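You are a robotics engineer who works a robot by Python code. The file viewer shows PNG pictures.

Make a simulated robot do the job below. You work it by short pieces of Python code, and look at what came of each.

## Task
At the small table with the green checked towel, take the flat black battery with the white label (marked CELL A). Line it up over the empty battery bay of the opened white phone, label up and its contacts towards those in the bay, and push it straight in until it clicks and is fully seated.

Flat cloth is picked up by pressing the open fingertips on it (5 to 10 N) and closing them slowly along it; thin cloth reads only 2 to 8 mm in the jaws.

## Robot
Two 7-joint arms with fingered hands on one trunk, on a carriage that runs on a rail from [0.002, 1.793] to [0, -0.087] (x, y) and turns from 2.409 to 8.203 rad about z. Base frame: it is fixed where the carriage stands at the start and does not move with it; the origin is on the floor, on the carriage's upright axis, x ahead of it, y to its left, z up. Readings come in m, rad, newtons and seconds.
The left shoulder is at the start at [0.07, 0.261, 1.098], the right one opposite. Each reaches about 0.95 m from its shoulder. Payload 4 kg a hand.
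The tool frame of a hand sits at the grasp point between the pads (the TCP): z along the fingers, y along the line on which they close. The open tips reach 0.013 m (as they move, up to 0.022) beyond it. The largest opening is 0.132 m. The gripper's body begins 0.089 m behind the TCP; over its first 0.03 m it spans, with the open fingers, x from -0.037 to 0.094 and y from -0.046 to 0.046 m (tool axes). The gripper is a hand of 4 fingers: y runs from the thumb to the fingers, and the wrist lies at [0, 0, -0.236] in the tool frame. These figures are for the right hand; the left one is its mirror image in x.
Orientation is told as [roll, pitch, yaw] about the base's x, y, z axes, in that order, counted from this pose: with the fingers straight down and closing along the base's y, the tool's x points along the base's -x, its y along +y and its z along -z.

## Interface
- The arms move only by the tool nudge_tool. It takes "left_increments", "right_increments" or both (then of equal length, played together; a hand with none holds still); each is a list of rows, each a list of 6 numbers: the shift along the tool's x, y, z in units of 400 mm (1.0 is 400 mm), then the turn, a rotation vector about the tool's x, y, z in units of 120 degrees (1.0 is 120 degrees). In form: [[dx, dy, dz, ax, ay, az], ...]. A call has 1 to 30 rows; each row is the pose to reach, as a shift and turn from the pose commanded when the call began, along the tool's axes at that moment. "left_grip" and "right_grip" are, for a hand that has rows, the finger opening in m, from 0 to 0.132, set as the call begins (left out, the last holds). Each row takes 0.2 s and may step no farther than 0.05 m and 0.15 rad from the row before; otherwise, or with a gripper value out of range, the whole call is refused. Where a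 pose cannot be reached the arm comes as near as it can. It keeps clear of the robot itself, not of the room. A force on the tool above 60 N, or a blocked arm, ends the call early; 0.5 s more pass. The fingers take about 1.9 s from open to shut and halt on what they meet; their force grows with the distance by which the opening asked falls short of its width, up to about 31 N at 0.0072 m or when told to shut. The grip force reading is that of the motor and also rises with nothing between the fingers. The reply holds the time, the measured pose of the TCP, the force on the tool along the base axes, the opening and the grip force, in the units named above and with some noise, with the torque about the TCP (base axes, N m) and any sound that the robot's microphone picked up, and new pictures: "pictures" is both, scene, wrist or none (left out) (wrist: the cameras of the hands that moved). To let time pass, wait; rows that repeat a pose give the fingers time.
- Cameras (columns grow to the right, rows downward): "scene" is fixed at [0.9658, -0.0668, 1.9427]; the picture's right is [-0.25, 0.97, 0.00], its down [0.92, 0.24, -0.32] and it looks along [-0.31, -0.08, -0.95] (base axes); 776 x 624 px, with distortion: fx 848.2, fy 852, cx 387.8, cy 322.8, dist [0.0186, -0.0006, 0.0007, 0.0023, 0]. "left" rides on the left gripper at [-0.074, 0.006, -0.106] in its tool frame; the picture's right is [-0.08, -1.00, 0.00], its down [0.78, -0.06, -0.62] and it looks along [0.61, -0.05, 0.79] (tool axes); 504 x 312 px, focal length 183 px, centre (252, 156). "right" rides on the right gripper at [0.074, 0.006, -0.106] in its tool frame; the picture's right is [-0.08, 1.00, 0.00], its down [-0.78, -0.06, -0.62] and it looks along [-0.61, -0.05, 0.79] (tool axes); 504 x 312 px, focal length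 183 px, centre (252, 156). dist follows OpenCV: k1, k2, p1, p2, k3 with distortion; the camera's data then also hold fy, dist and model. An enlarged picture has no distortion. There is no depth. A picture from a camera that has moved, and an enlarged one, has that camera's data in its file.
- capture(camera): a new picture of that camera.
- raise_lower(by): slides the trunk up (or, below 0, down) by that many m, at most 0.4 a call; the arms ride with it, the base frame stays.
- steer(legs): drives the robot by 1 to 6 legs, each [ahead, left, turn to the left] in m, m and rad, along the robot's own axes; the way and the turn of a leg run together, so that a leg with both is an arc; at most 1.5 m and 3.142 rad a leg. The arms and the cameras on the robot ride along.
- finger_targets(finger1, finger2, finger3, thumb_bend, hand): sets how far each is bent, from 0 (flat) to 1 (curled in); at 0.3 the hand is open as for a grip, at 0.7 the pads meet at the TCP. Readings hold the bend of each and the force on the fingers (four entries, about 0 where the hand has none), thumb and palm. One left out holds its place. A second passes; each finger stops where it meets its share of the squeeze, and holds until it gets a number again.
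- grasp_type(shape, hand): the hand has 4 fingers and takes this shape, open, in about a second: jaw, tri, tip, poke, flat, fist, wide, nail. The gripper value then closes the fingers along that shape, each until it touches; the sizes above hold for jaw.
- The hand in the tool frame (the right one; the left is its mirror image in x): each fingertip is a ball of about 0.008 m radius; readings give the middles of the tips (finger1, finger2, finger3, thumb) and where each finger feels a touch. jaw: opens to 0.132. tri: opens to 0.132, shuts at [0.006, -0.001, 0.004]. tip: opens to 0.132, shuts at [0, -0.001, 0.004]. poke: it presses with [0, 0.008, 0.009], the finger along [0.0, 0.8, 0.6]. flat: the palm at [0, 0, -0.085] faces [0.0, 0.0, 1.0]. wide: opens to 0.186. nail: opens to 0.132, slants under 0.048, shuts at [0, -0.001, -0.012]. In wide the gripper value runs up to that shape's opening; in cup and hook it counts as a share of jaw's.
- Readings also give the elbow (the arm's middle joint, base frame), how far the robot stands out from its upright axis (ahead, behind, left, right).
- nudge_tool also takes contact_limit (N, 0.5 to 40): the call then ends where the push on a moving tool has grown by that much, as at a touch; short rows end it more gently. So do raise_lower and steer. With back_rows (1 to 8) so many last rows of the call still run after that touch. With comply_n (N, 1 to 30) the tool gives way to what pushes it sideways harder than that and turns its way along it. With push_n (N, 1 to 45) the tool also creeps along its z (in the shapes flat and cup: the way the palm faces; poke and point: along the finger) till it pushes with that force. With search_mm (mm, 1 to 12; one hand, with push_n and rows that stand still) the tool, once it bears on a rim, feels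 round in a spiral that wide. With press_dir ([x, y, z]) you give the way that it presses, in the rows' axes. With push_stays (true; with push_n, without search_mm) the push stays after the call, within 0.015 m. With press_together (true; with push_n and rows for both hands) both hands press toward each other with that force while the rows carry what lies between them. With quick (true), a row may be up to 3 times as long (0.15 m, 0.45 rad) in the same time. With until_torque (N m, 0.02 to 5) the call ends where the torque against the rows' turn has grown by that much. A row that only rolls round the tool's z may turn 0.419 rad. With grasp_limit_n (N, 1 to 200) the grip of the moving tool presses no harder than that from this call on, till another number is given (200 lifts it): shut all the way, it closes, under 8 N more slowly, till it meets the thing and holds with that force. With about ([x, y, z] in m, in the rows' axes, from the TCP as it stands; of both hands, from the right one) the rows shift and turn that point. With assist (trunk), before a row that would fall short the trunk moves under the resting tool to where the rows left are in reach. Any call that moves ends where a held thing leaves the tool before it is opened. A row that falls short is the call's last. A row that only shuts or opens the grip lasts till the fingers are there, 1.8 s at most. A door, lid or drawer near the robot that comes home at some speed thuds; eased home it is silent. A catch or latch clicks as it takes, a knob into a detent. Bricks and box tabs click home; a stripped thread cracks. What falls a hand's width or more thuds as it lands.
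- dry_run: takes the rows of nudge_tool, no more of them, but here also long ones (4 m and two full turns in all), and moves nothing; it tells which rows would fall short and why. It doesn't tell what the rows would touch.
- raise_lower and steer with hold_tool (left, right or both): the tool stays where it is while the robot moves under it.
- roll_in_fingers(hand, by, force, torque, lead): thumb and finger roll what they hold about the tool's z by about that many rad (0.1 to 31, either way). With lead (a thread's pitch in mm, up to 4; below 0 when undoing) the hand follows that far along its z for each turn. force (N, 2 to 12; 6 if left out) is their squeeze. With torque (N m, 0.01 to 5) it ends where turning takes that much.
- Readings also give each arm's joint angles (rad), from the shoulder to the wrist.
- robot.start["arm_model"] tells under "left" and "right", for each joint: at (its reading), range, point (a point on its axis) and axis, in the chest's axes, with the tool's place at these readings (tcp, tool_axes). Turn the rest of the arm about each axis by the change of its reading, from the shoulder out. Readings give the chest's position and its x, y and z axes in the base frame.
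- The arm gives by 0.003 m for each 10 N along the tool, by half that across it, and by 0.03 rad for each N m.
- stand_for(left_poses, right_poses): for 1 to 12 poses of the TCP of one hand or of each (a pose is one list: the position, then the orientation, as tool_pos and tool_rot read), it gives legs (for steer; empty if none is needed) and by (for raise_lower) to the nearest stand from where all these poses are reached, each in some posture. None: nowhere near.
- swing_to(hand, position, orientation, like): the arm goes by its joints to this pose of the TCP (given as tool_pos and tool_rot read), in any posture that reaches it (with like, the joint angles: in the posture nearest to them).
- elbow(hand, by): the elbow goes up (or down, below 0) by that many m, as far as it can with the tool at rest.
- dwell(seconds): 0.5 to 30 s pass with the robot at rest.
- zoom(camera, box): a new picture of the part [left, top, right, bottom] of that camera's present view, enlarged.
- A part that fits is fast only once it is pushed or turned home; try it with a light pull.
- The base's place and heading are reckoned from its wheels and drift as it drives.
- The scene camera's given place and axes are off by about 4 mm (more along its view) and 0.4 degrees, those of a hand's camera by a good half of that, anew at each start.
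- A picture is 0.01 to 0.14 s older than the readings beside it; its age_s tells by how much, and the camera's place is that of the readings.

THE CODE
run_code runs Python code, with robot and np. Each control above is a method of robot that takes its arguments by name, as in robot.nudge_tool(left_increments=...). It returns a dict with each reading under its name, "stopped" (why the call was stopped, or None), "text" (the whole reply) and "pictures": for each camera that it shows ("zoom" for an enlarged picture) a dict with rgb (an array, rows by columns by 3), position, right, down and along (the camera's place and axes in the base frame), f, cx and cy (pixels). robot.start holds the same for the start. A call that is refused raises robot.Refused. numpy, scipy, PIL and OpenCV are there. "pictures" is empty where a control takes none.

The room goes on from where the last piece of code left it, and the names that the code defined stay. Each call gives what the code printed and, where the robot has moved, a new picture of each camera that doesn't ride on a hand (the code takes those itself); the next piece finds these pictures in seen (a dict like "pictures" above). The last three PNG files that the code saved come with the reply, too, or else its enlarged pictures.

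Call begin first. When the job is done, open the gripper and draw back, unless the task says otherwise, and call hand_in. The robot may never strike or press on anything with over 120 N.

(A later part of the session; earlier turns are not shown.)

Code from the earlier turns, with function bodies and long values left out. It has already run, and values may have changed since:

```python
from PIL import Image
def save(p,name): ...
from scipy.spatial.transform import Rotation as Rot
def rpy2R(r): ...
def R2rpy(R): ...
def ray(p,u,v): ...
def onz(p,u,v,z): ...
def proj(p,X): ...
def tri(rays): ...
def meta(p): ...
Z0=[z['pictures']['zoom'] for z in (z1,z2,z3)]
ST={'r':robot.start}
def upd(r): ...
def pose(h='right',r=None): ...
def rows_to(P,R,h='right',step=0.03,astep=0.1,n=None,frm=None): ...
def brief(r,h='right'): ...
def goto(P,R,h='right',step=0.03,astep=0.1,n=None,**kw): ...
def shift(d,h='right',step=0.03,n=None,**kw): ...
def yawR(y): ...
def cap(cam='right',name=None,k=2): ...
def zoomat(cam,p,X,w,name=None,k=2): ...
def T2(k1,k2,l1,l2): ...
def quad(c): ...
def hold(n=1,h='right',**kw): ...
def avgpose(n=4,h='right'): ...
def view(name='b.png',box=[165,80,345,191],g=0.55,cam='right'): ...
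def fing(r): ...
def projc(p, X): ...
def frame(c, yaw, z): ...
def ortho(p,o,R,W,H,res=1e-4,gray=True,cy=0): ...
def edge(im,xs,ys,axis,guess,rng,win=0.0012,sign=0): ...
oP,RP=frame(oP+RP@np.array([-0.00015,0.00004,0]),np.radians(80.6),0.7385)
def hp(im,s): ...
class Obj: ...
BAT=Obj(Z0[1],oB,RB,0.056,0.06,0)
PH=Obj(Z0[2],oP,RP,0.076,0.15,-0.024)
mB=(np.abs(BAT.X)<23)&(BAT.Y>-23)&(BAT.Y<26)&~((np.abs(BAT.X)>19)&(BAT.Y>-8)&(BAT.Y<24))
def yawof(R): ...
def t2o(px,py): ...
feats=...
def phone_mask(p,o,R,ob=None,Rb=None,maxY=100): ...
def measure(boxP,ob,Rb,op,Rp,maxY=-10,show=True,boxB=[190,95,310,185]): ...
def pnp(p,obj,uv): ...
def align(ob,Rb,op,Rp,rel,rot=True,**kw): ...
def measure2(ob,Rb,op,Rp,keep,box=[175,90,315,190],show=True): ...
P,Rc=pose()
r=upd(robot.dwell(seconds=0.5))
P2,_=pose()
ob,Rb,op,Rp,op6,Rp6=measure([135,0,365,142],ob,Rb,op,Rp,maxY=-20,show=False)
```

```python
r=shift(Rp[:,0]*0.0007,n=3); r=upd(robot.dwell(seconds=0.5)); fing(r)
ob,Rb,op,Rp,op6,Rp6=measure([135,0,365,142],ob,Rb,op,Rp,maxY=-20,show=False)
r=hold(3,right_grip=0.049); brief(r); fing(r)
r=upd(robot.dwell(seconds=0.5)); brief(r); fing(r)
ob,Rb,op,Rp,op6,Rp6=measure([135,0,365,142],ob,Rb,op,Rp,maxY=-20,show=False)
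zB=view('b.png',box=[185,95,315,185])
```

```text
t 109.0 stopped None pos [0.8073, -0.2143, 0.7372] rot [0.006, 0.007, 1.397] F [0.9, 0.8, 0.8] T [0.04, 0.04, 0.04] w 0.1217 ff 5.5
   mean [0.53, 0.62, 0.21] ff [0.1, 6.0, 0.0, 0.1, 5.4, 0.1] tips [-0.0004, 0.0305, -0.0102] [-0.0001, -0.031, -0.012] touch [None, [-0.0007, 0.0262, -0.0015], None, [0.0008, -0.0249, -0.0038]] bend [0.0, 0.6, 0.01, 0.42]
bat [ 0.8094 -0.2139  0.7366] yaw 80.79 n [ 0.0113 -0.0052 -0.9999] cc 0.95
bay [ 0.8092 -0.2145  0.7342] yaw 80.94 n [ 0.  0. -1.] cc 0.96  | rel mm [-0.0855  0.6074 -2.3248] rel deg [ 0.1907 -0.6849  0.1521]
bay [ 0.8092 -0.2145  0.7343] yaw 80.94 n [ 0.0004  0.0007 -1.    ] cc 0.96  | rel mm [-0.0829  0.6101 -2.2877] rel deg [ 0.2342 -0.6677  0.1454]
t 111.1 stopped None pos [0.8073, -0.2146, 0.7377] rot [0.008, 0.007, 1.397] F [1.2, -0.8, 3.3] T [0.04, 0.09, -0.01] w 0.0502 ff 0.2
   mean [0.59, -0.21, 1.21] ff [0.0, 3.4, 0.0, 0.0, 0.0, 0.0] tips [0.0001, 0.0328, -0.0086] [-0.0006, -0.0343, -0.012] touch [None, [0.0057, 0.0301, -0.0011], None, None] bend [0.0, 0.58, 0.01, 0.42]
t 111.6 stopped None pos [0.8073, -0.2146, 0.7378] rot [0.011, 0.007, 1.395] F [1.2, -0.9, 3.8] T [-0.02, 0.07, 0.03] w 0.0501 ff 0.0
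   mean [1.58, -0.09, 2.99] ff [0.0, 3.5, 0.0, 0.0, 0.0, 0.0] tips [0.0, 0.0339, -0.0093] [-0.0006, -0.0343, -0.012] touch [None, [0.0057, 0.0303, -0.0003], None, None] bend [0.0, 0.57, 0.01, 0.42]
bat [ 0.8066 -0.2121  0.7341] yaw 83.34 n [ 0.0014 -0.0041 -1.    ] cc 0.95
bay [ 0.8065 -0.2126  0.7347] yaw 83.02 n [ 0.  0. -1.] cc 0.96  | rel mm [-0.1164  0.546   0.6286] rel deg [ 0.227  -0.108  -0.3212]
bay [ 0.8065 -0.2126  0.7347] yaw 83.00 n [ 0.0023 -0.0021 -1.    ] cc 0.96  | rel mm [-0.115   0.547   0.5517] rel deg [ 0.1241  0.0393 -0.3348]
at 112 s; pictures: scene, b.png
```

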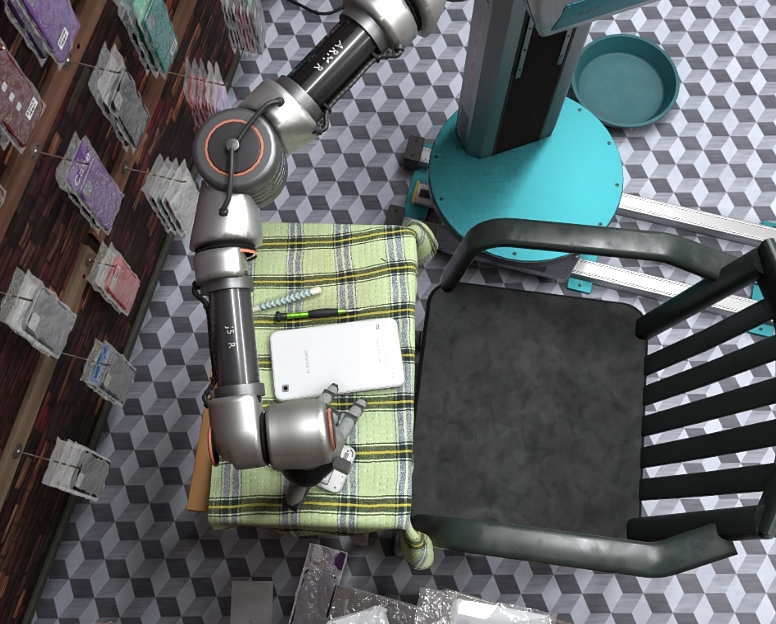

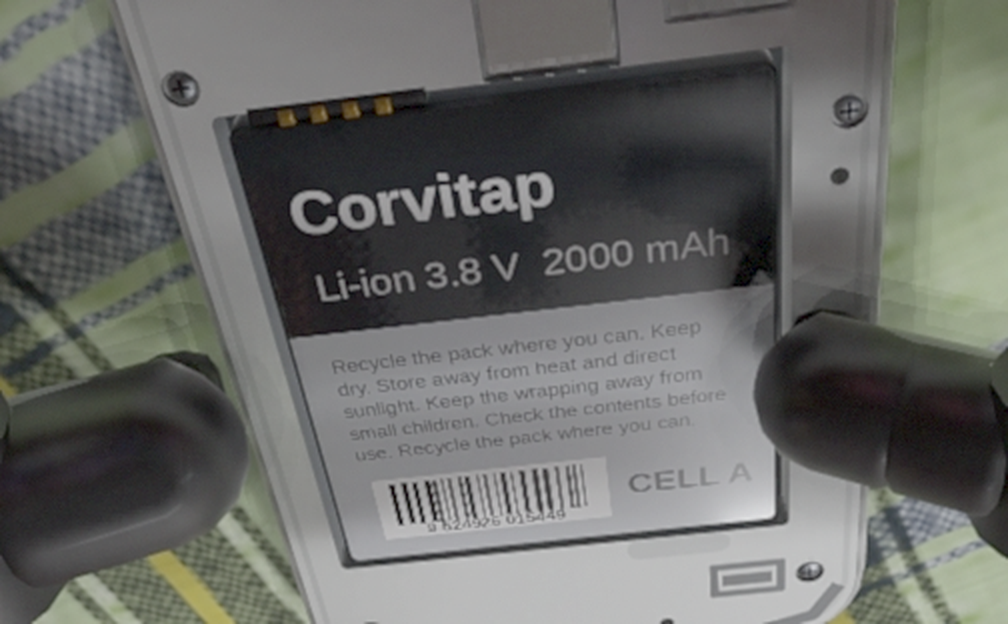

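```python
print([l for l in ST['r']['text'].split('\n') if not l.startswith(('left','right'))])
r=shift([0,0,0.01],step=0.002); r=shift([0,0,0.04],step=0.01)
r=hold(1,grasp_limit_n=200)
r=upd(robot.grasp_type(shape='poke',hand='right')); r=upd(robot.dwell(seconds=1)); brief(r); print(r['right_fingertips'],r['right_bend'])
pb=cap('right','a.png'); zB=view('b.png',box=[165,40,345,151])
```

```text
['t: 111.6', 'trunk travel left (down, up): [-0.575, 0.365]', 'robot x, y, heading: [0.0, -0.0016, 0.607]', 'stands out: [1.242, 0.269, 1.716, 0.743]', 'chest position: [-0.0009, -0.0002, 1.0986]', 'chest axes: [[0.8224, 0.5689, 0.0002], [-0.5689, 0.8224, -0.0002], [-0.0003, 0.0001, 1.0]]']
t 113.3 stopped None pos [0.8078, -0.2155, 0.7456] rot [0.007, 0.006, 1.395] F [-0.6, -0.5, 0.2] T [0.0, -0.03, 0.01] w 0.0503 ff 0.0
t 114.6 stopped None pos [0.8084, -0.2142, 0.7865] rot [0.007, 0.006, 1.395] F [-1.5, 0.0, 0.2] T [0.02, 0.0, -0.03] w 0.0503 ff 0.1
t 117.5 stopped None pos [0.8085, -0.2142, 0.7861] rot [0.007, 0.006, 1.395] F [0.4, -0.2, -0.5] T [0.0, -0.01, -0.02] w 0.0003 ff 0.0
[[0.0235, 0.0103, -0.0337], [0.0005, 0.0108, -0.0331], [-0.0228, 0.0105, -0.0332], [0.0004, -0.0003, 0.004]] [0.81, 0.81, 0.8, 0.34]
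at 118 s; pictures: scene, a.png, b.png
```

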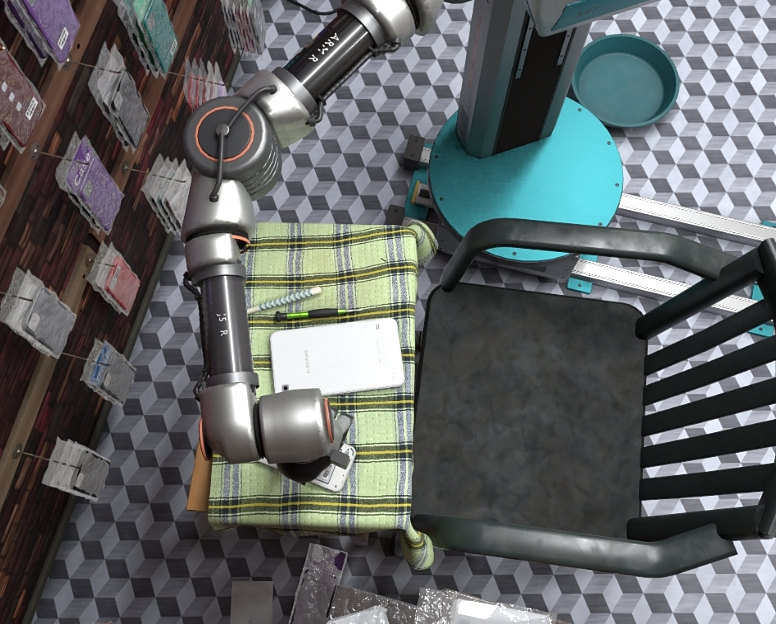

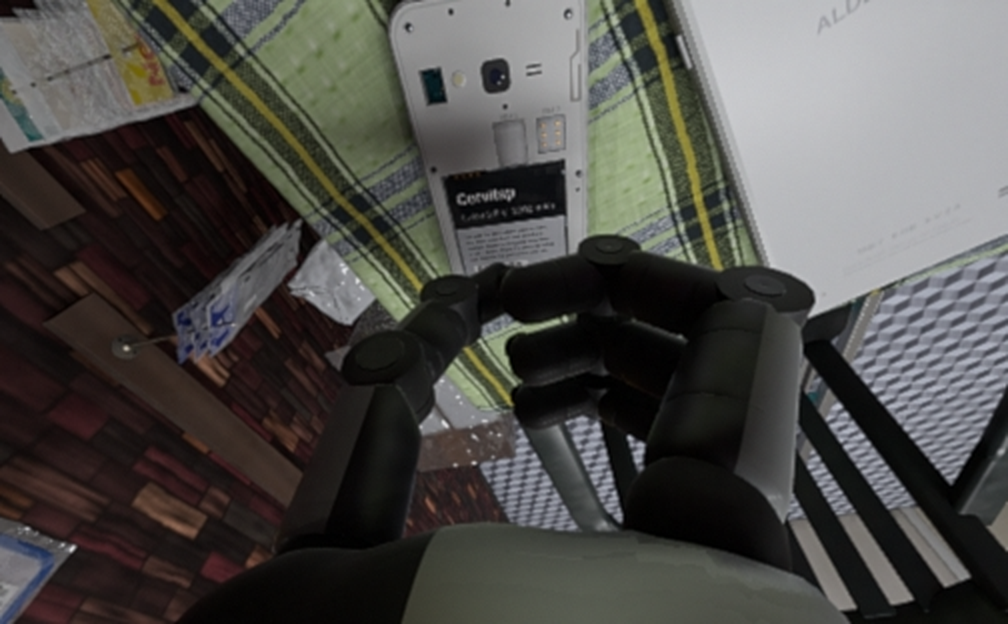

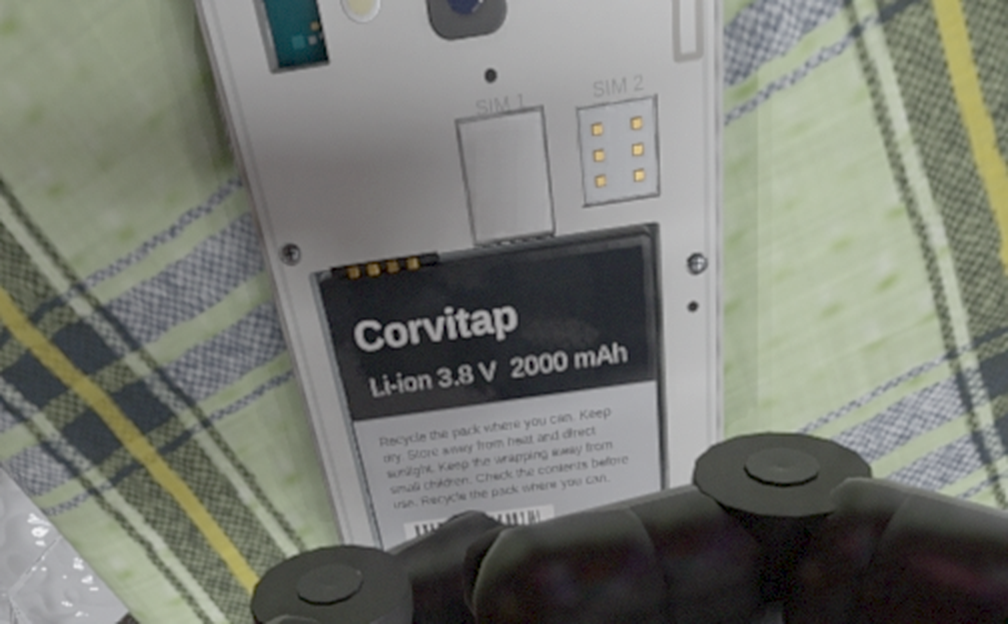

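```python
def extra(r):
    ex=[l for l in r['text'].split('\n') if not l.startswith(('left','right','t:','trunk','robot x','stands','chest'))]
    if ex: print('   EXTRA',ex)
r=goto([0.8066,-0.2125,0.757],yawR(np.radians(80.5)),step=0.005,contact_limit=2); extra(r)
r=shift([0,0,-0.012],step=0.001,contact_limit=2); extra(r)
r=upd(robot.dwell(seconds=0.5)); brief(r); fing(r); extra(r)
zB=view('b.png',box=[175,80,335,179])
```

```text
t 119.1 stopped None pos [0.8072, -0.2127, 0.7559] rot [0.005, 0.003, 1.401] F [-0.3, -0.3, -0.2] T [-0.02, -0.02, 0.0] w 0.0003 ff 0.0
t 121.2 stopped stopped in row 8 (right hand): the force on the tool changed by as much as was asked; the commanded pose now lies on the row's line, as far along as the tool got pos [0.8069, -0.212, 0.7543] rot [0.005, 0.003, 1.401] F [0.0, 0.4, 0.2] T [0.01, 0.04, 0.05] w 0.0003 ff 0.1
   >> heard: snap
   >> stopped in row 8 (right hand): the force on the tool changed by as much as was asked; the commanded pose now lies on the row's line, as far along as the tool got
   EXTRA ['heard: snap', "stopped in row 8 (right hand): the force on the tool changed by as much as was asked; the commanded pose now lies on the row's line, as far along as the tool got"]
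t 121.7 stopped None pos [0.8069, -0.212, 0.7542] rot [0.005, 0.003, 1.401] F [-0.8, 0.0, 0.8] T [0.01, 0.0, 0.0] w 0.0003 ff 0.1
   mean [-0.17, -0.31, 0.36] ff [0.0, 0.0, 0.1, 0.0, 0.2, 0.0] tips [0.0005, 0.0108, -0.0331] [-0.0003, 0.0004, 0.0028] touch None bend [0.81, 0.81, 0.8, 0.34]
at 122 s; pictures: scene, b.png
```

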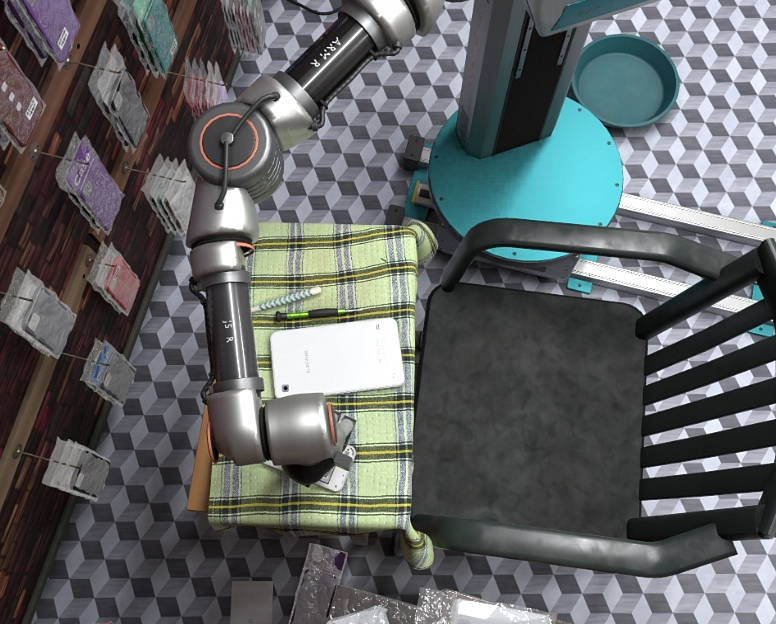

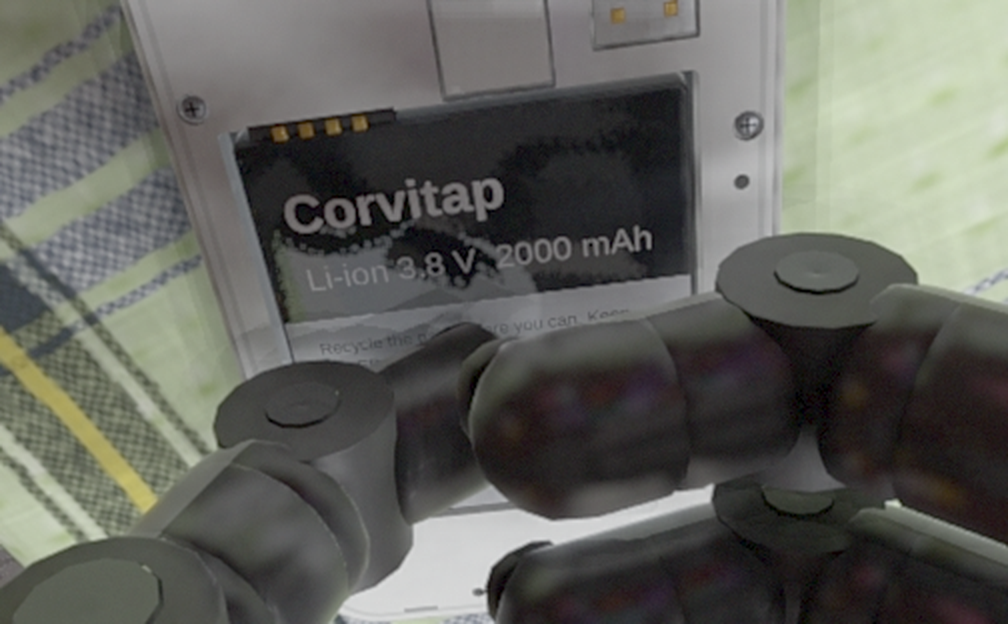

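```python
r=hold(8,push_n=8,press_dir=[0,0,1]); brief(r); fing(r); extra(r)
r=shift([0,0,0.012],step=0.003); extra(r)
r=shift([0,0,0.03],step=0.01); extra(r)
r=upd(robot.grasp_type(shape='jaw',hand='right')); extra(r)
r=goto([0.8066,-0.2125,0.775],yawR(np.radians(82)),step=0.005,contact_limit=2); extra(r)
r=upd(robot.dwell(seconds=0.5))
ob,Rb,op,Rp,op6,Rp6=measure([145,0,355,130],ob,Rb,op,Rp,maxY=-10,show=False,boxB=[195,70,305,155])
o2,R2=measure2(ob,Rb,op,Rp,[3,6,7,11,12,13,14,15],box=[185,65,315,165],show=False)
zB=view('b.png',box=[175,65,325,160])
```

```text
t 123.4 stopped None pos [0.8067, -0.2121, 0.7538] rot [0.004, 0.001, 1.401] F [1.2, -1.6, 7.8] T [0.0, 0.0, -0.01] w 0.0003 ff 0.1
   mean [1.31, -1.26, 7.13] ff [0.0, 0.0, 0.0, 0.0, 8.3, 0.1] tips [0.0005, 0.0108, -0.0331] [-0.0006, 0.0021, 0.003] touch [None, None, None, [0.0011, 0.004, 0.0134]] bend [0.81, 0.81, 0.8, 0.34]
t 124.8 stopped None pos [0.8052, -0.2136, 0.7597] rot [0.005, 0.003, 1.401] F [-0.5, 0.1, -0.4] T [0.0, -0.02, 0.03] w 0.0003 ff 0.0
t 125.9 stopped None pos [0.8063, -0.2124, 0.791] rot [0.004, 0.001, 1.401] F [-0.4, -0.4, -0.5] T [0.0, 0.0, 0.04] w 0.0003 ff 0.0
t 127.8 stopped None pos [0.8047, -0.2151, 0.7768] rot [-0.001, -0.002, 1.433] F [-0.6, 0.1, -0.4] T [0.01, 0.03, -0.01] w 0.1316 ff 0.0
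bat [ 0.8044 -0.2139  0.734 ] yaw 84.35 n [-0.0043 -0.0035 -1.    ] cc 0.95
bay [ 0.8044 -0.2141  0.7343] yaw 83.97 n [ 0.  0. -1.] cc 0.90  | rel mm [0.0188 0.2576 0.3255] rel deg [ 0.2266  0.2256 -0.3853]
bay [ 0.8044 -0.2141  0.7342] yaw 83.99 n [-0.0046 -0.0015 -1.    ] cc 0.90  | rel mm [0.0131 0.258  0.2102] rel deg [ 0.112  -0.029  -0.3606]
bay(2) [ 0.8043 -0.2141  0.7343] yaw 83.94 cc 0.95  | rel mm [-0.0843  0.2563  0.2431] rel deg [ 0.2267  0.2256 -0.4105]
at 128 s; pictures: scene, b.png
```

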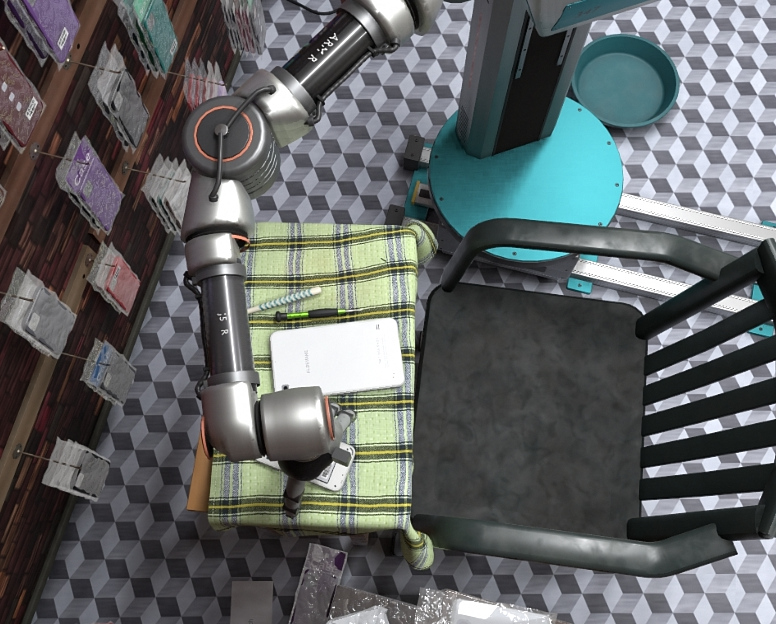

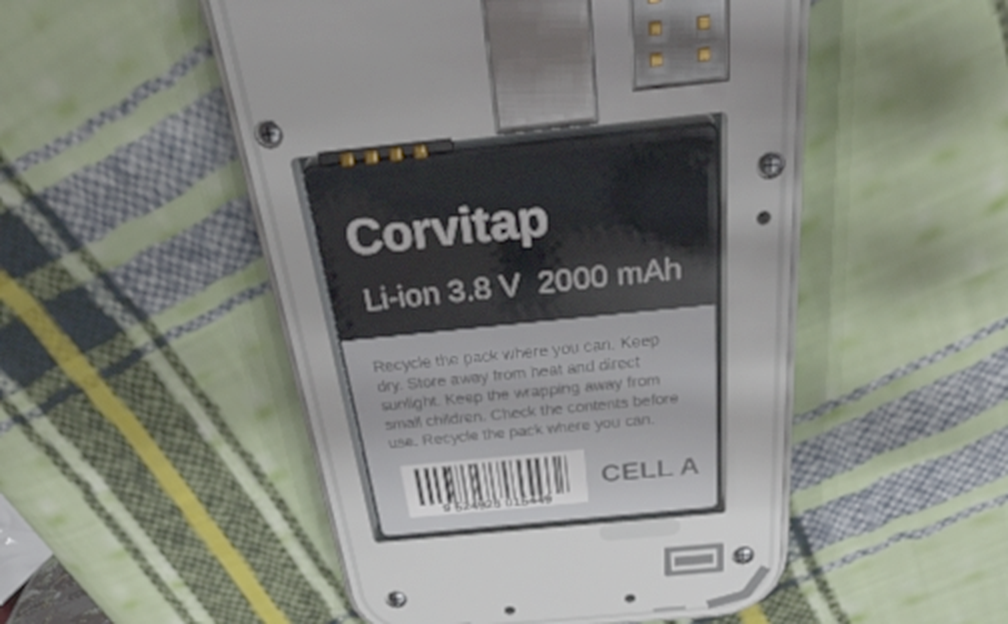

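```python
r=shift([0,0,0.12],step=0.02); extra(r)
r=goto([0.56,-0.30,0.98],yawR(np.radians(82)),step=0.025); extra(r)
r=upd(robot.dwell(seconds=2)); extra(r)
e1=robot.zoom(camera='scene',box=[200,270,420,520])['pictures']['zoom']
e2=robot.zoom(camera='scene',box=[245,405,365,505])['pictures']['zoom']
Image.fromarray(np.hstack([Z0[0]['rgb'],e1['rgb']])).save('a.png'); save(e2,'b.png')
m=phone_mask(e2,oP,RP)
o_,R_=frame(oP+np.array([-0.003,0.001,0]),np.radians(83.5),oP[2])
o_,R_,c_,_=PH.fit(e2,o_,R_,m,free=(0,1,5),scales=(10,6,3,2)); print('phone moved mm',1000*(o_-oP),'deg',yawof(R_)-yawof(RP),c_)
ob_,Rb_,cb_,_=BAT.fit(e2,o_,R_,mB,free=(0,1,5),scales=(8,4,2)); print('battery in bay mm',1000*R_.T@(ob_-o_),yawof(Rb_)-yawof(R_),cb_)
```

```text
t 130.0 stopped None pos [0.8047, -0.2138, 0.8974] rot [-0.001, -0.002, 1.433] F [1.0, -0.2, -1.1] T [0.0, 0.02, 0.0] w 0.1316 ff 0.0
t 132.6 stopped None pos [0.5603, -0.3006, 0.9809] rot [-0.002, 0.001, 1.433] F [-0.7, 0.0, 0.0] T [0.01, -0.01, 0.01] w 0.1316 ff 0.1
phone moved mm [-5.1851  0.9441  0.    ] deg 3.446143489031698 0.9990266634639934
battery in bay mm [-0.0547  0.3156  0.    ] 0.3111332945338745 0.9979402113008914
at 135 s; pictures: scene, a.png, b.png
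```

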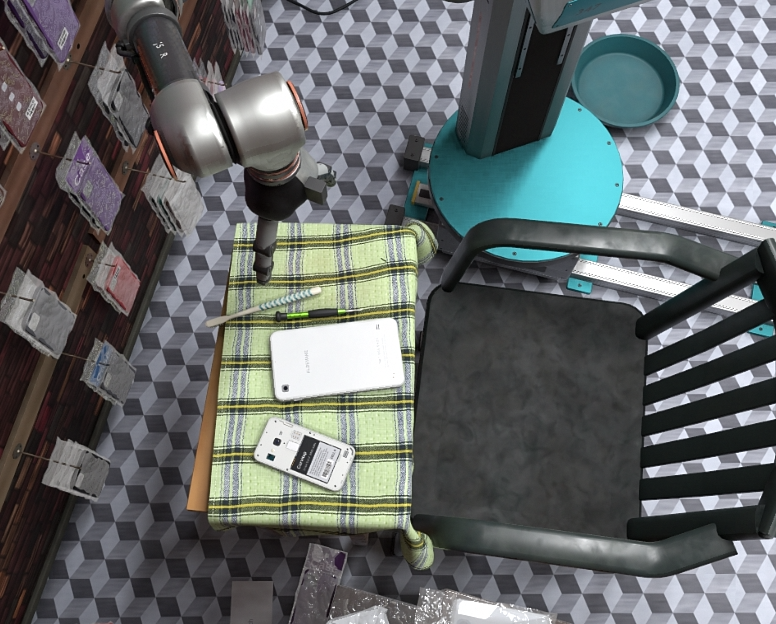

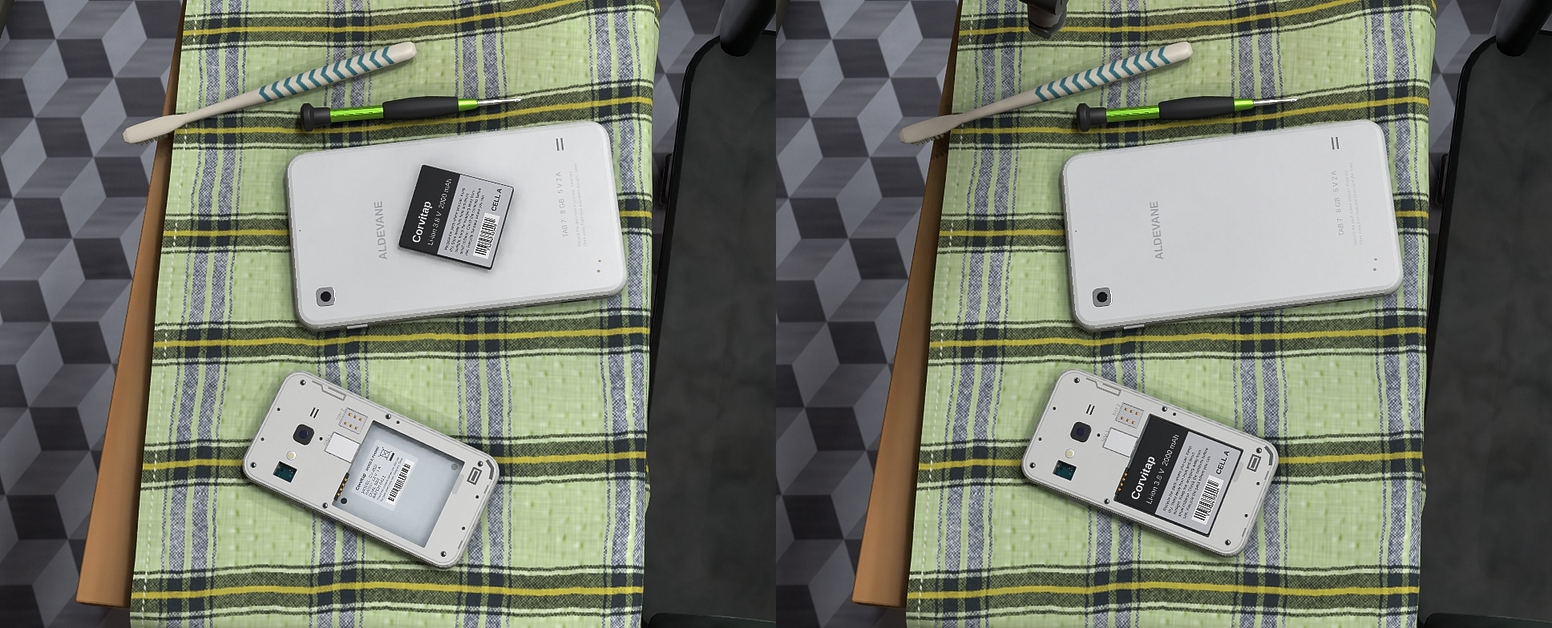

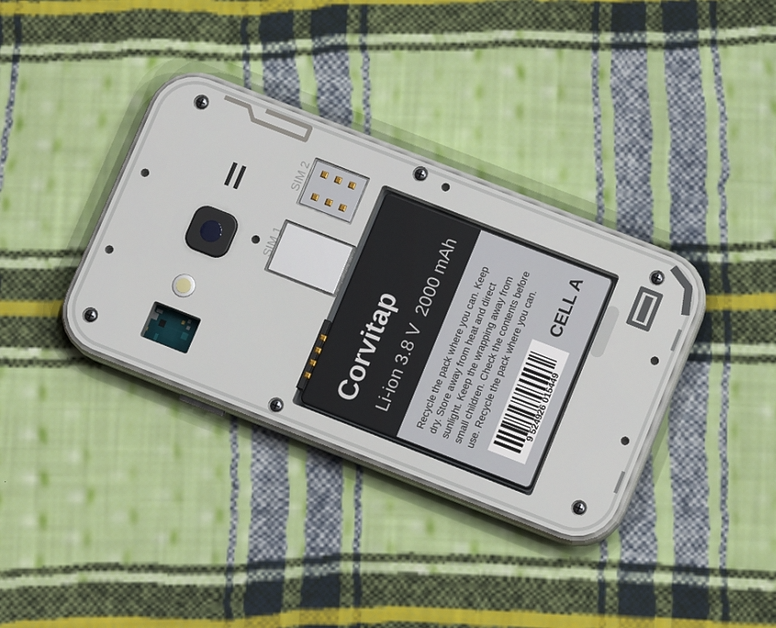

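Request:
hand_in()

```text
Handed in.
```

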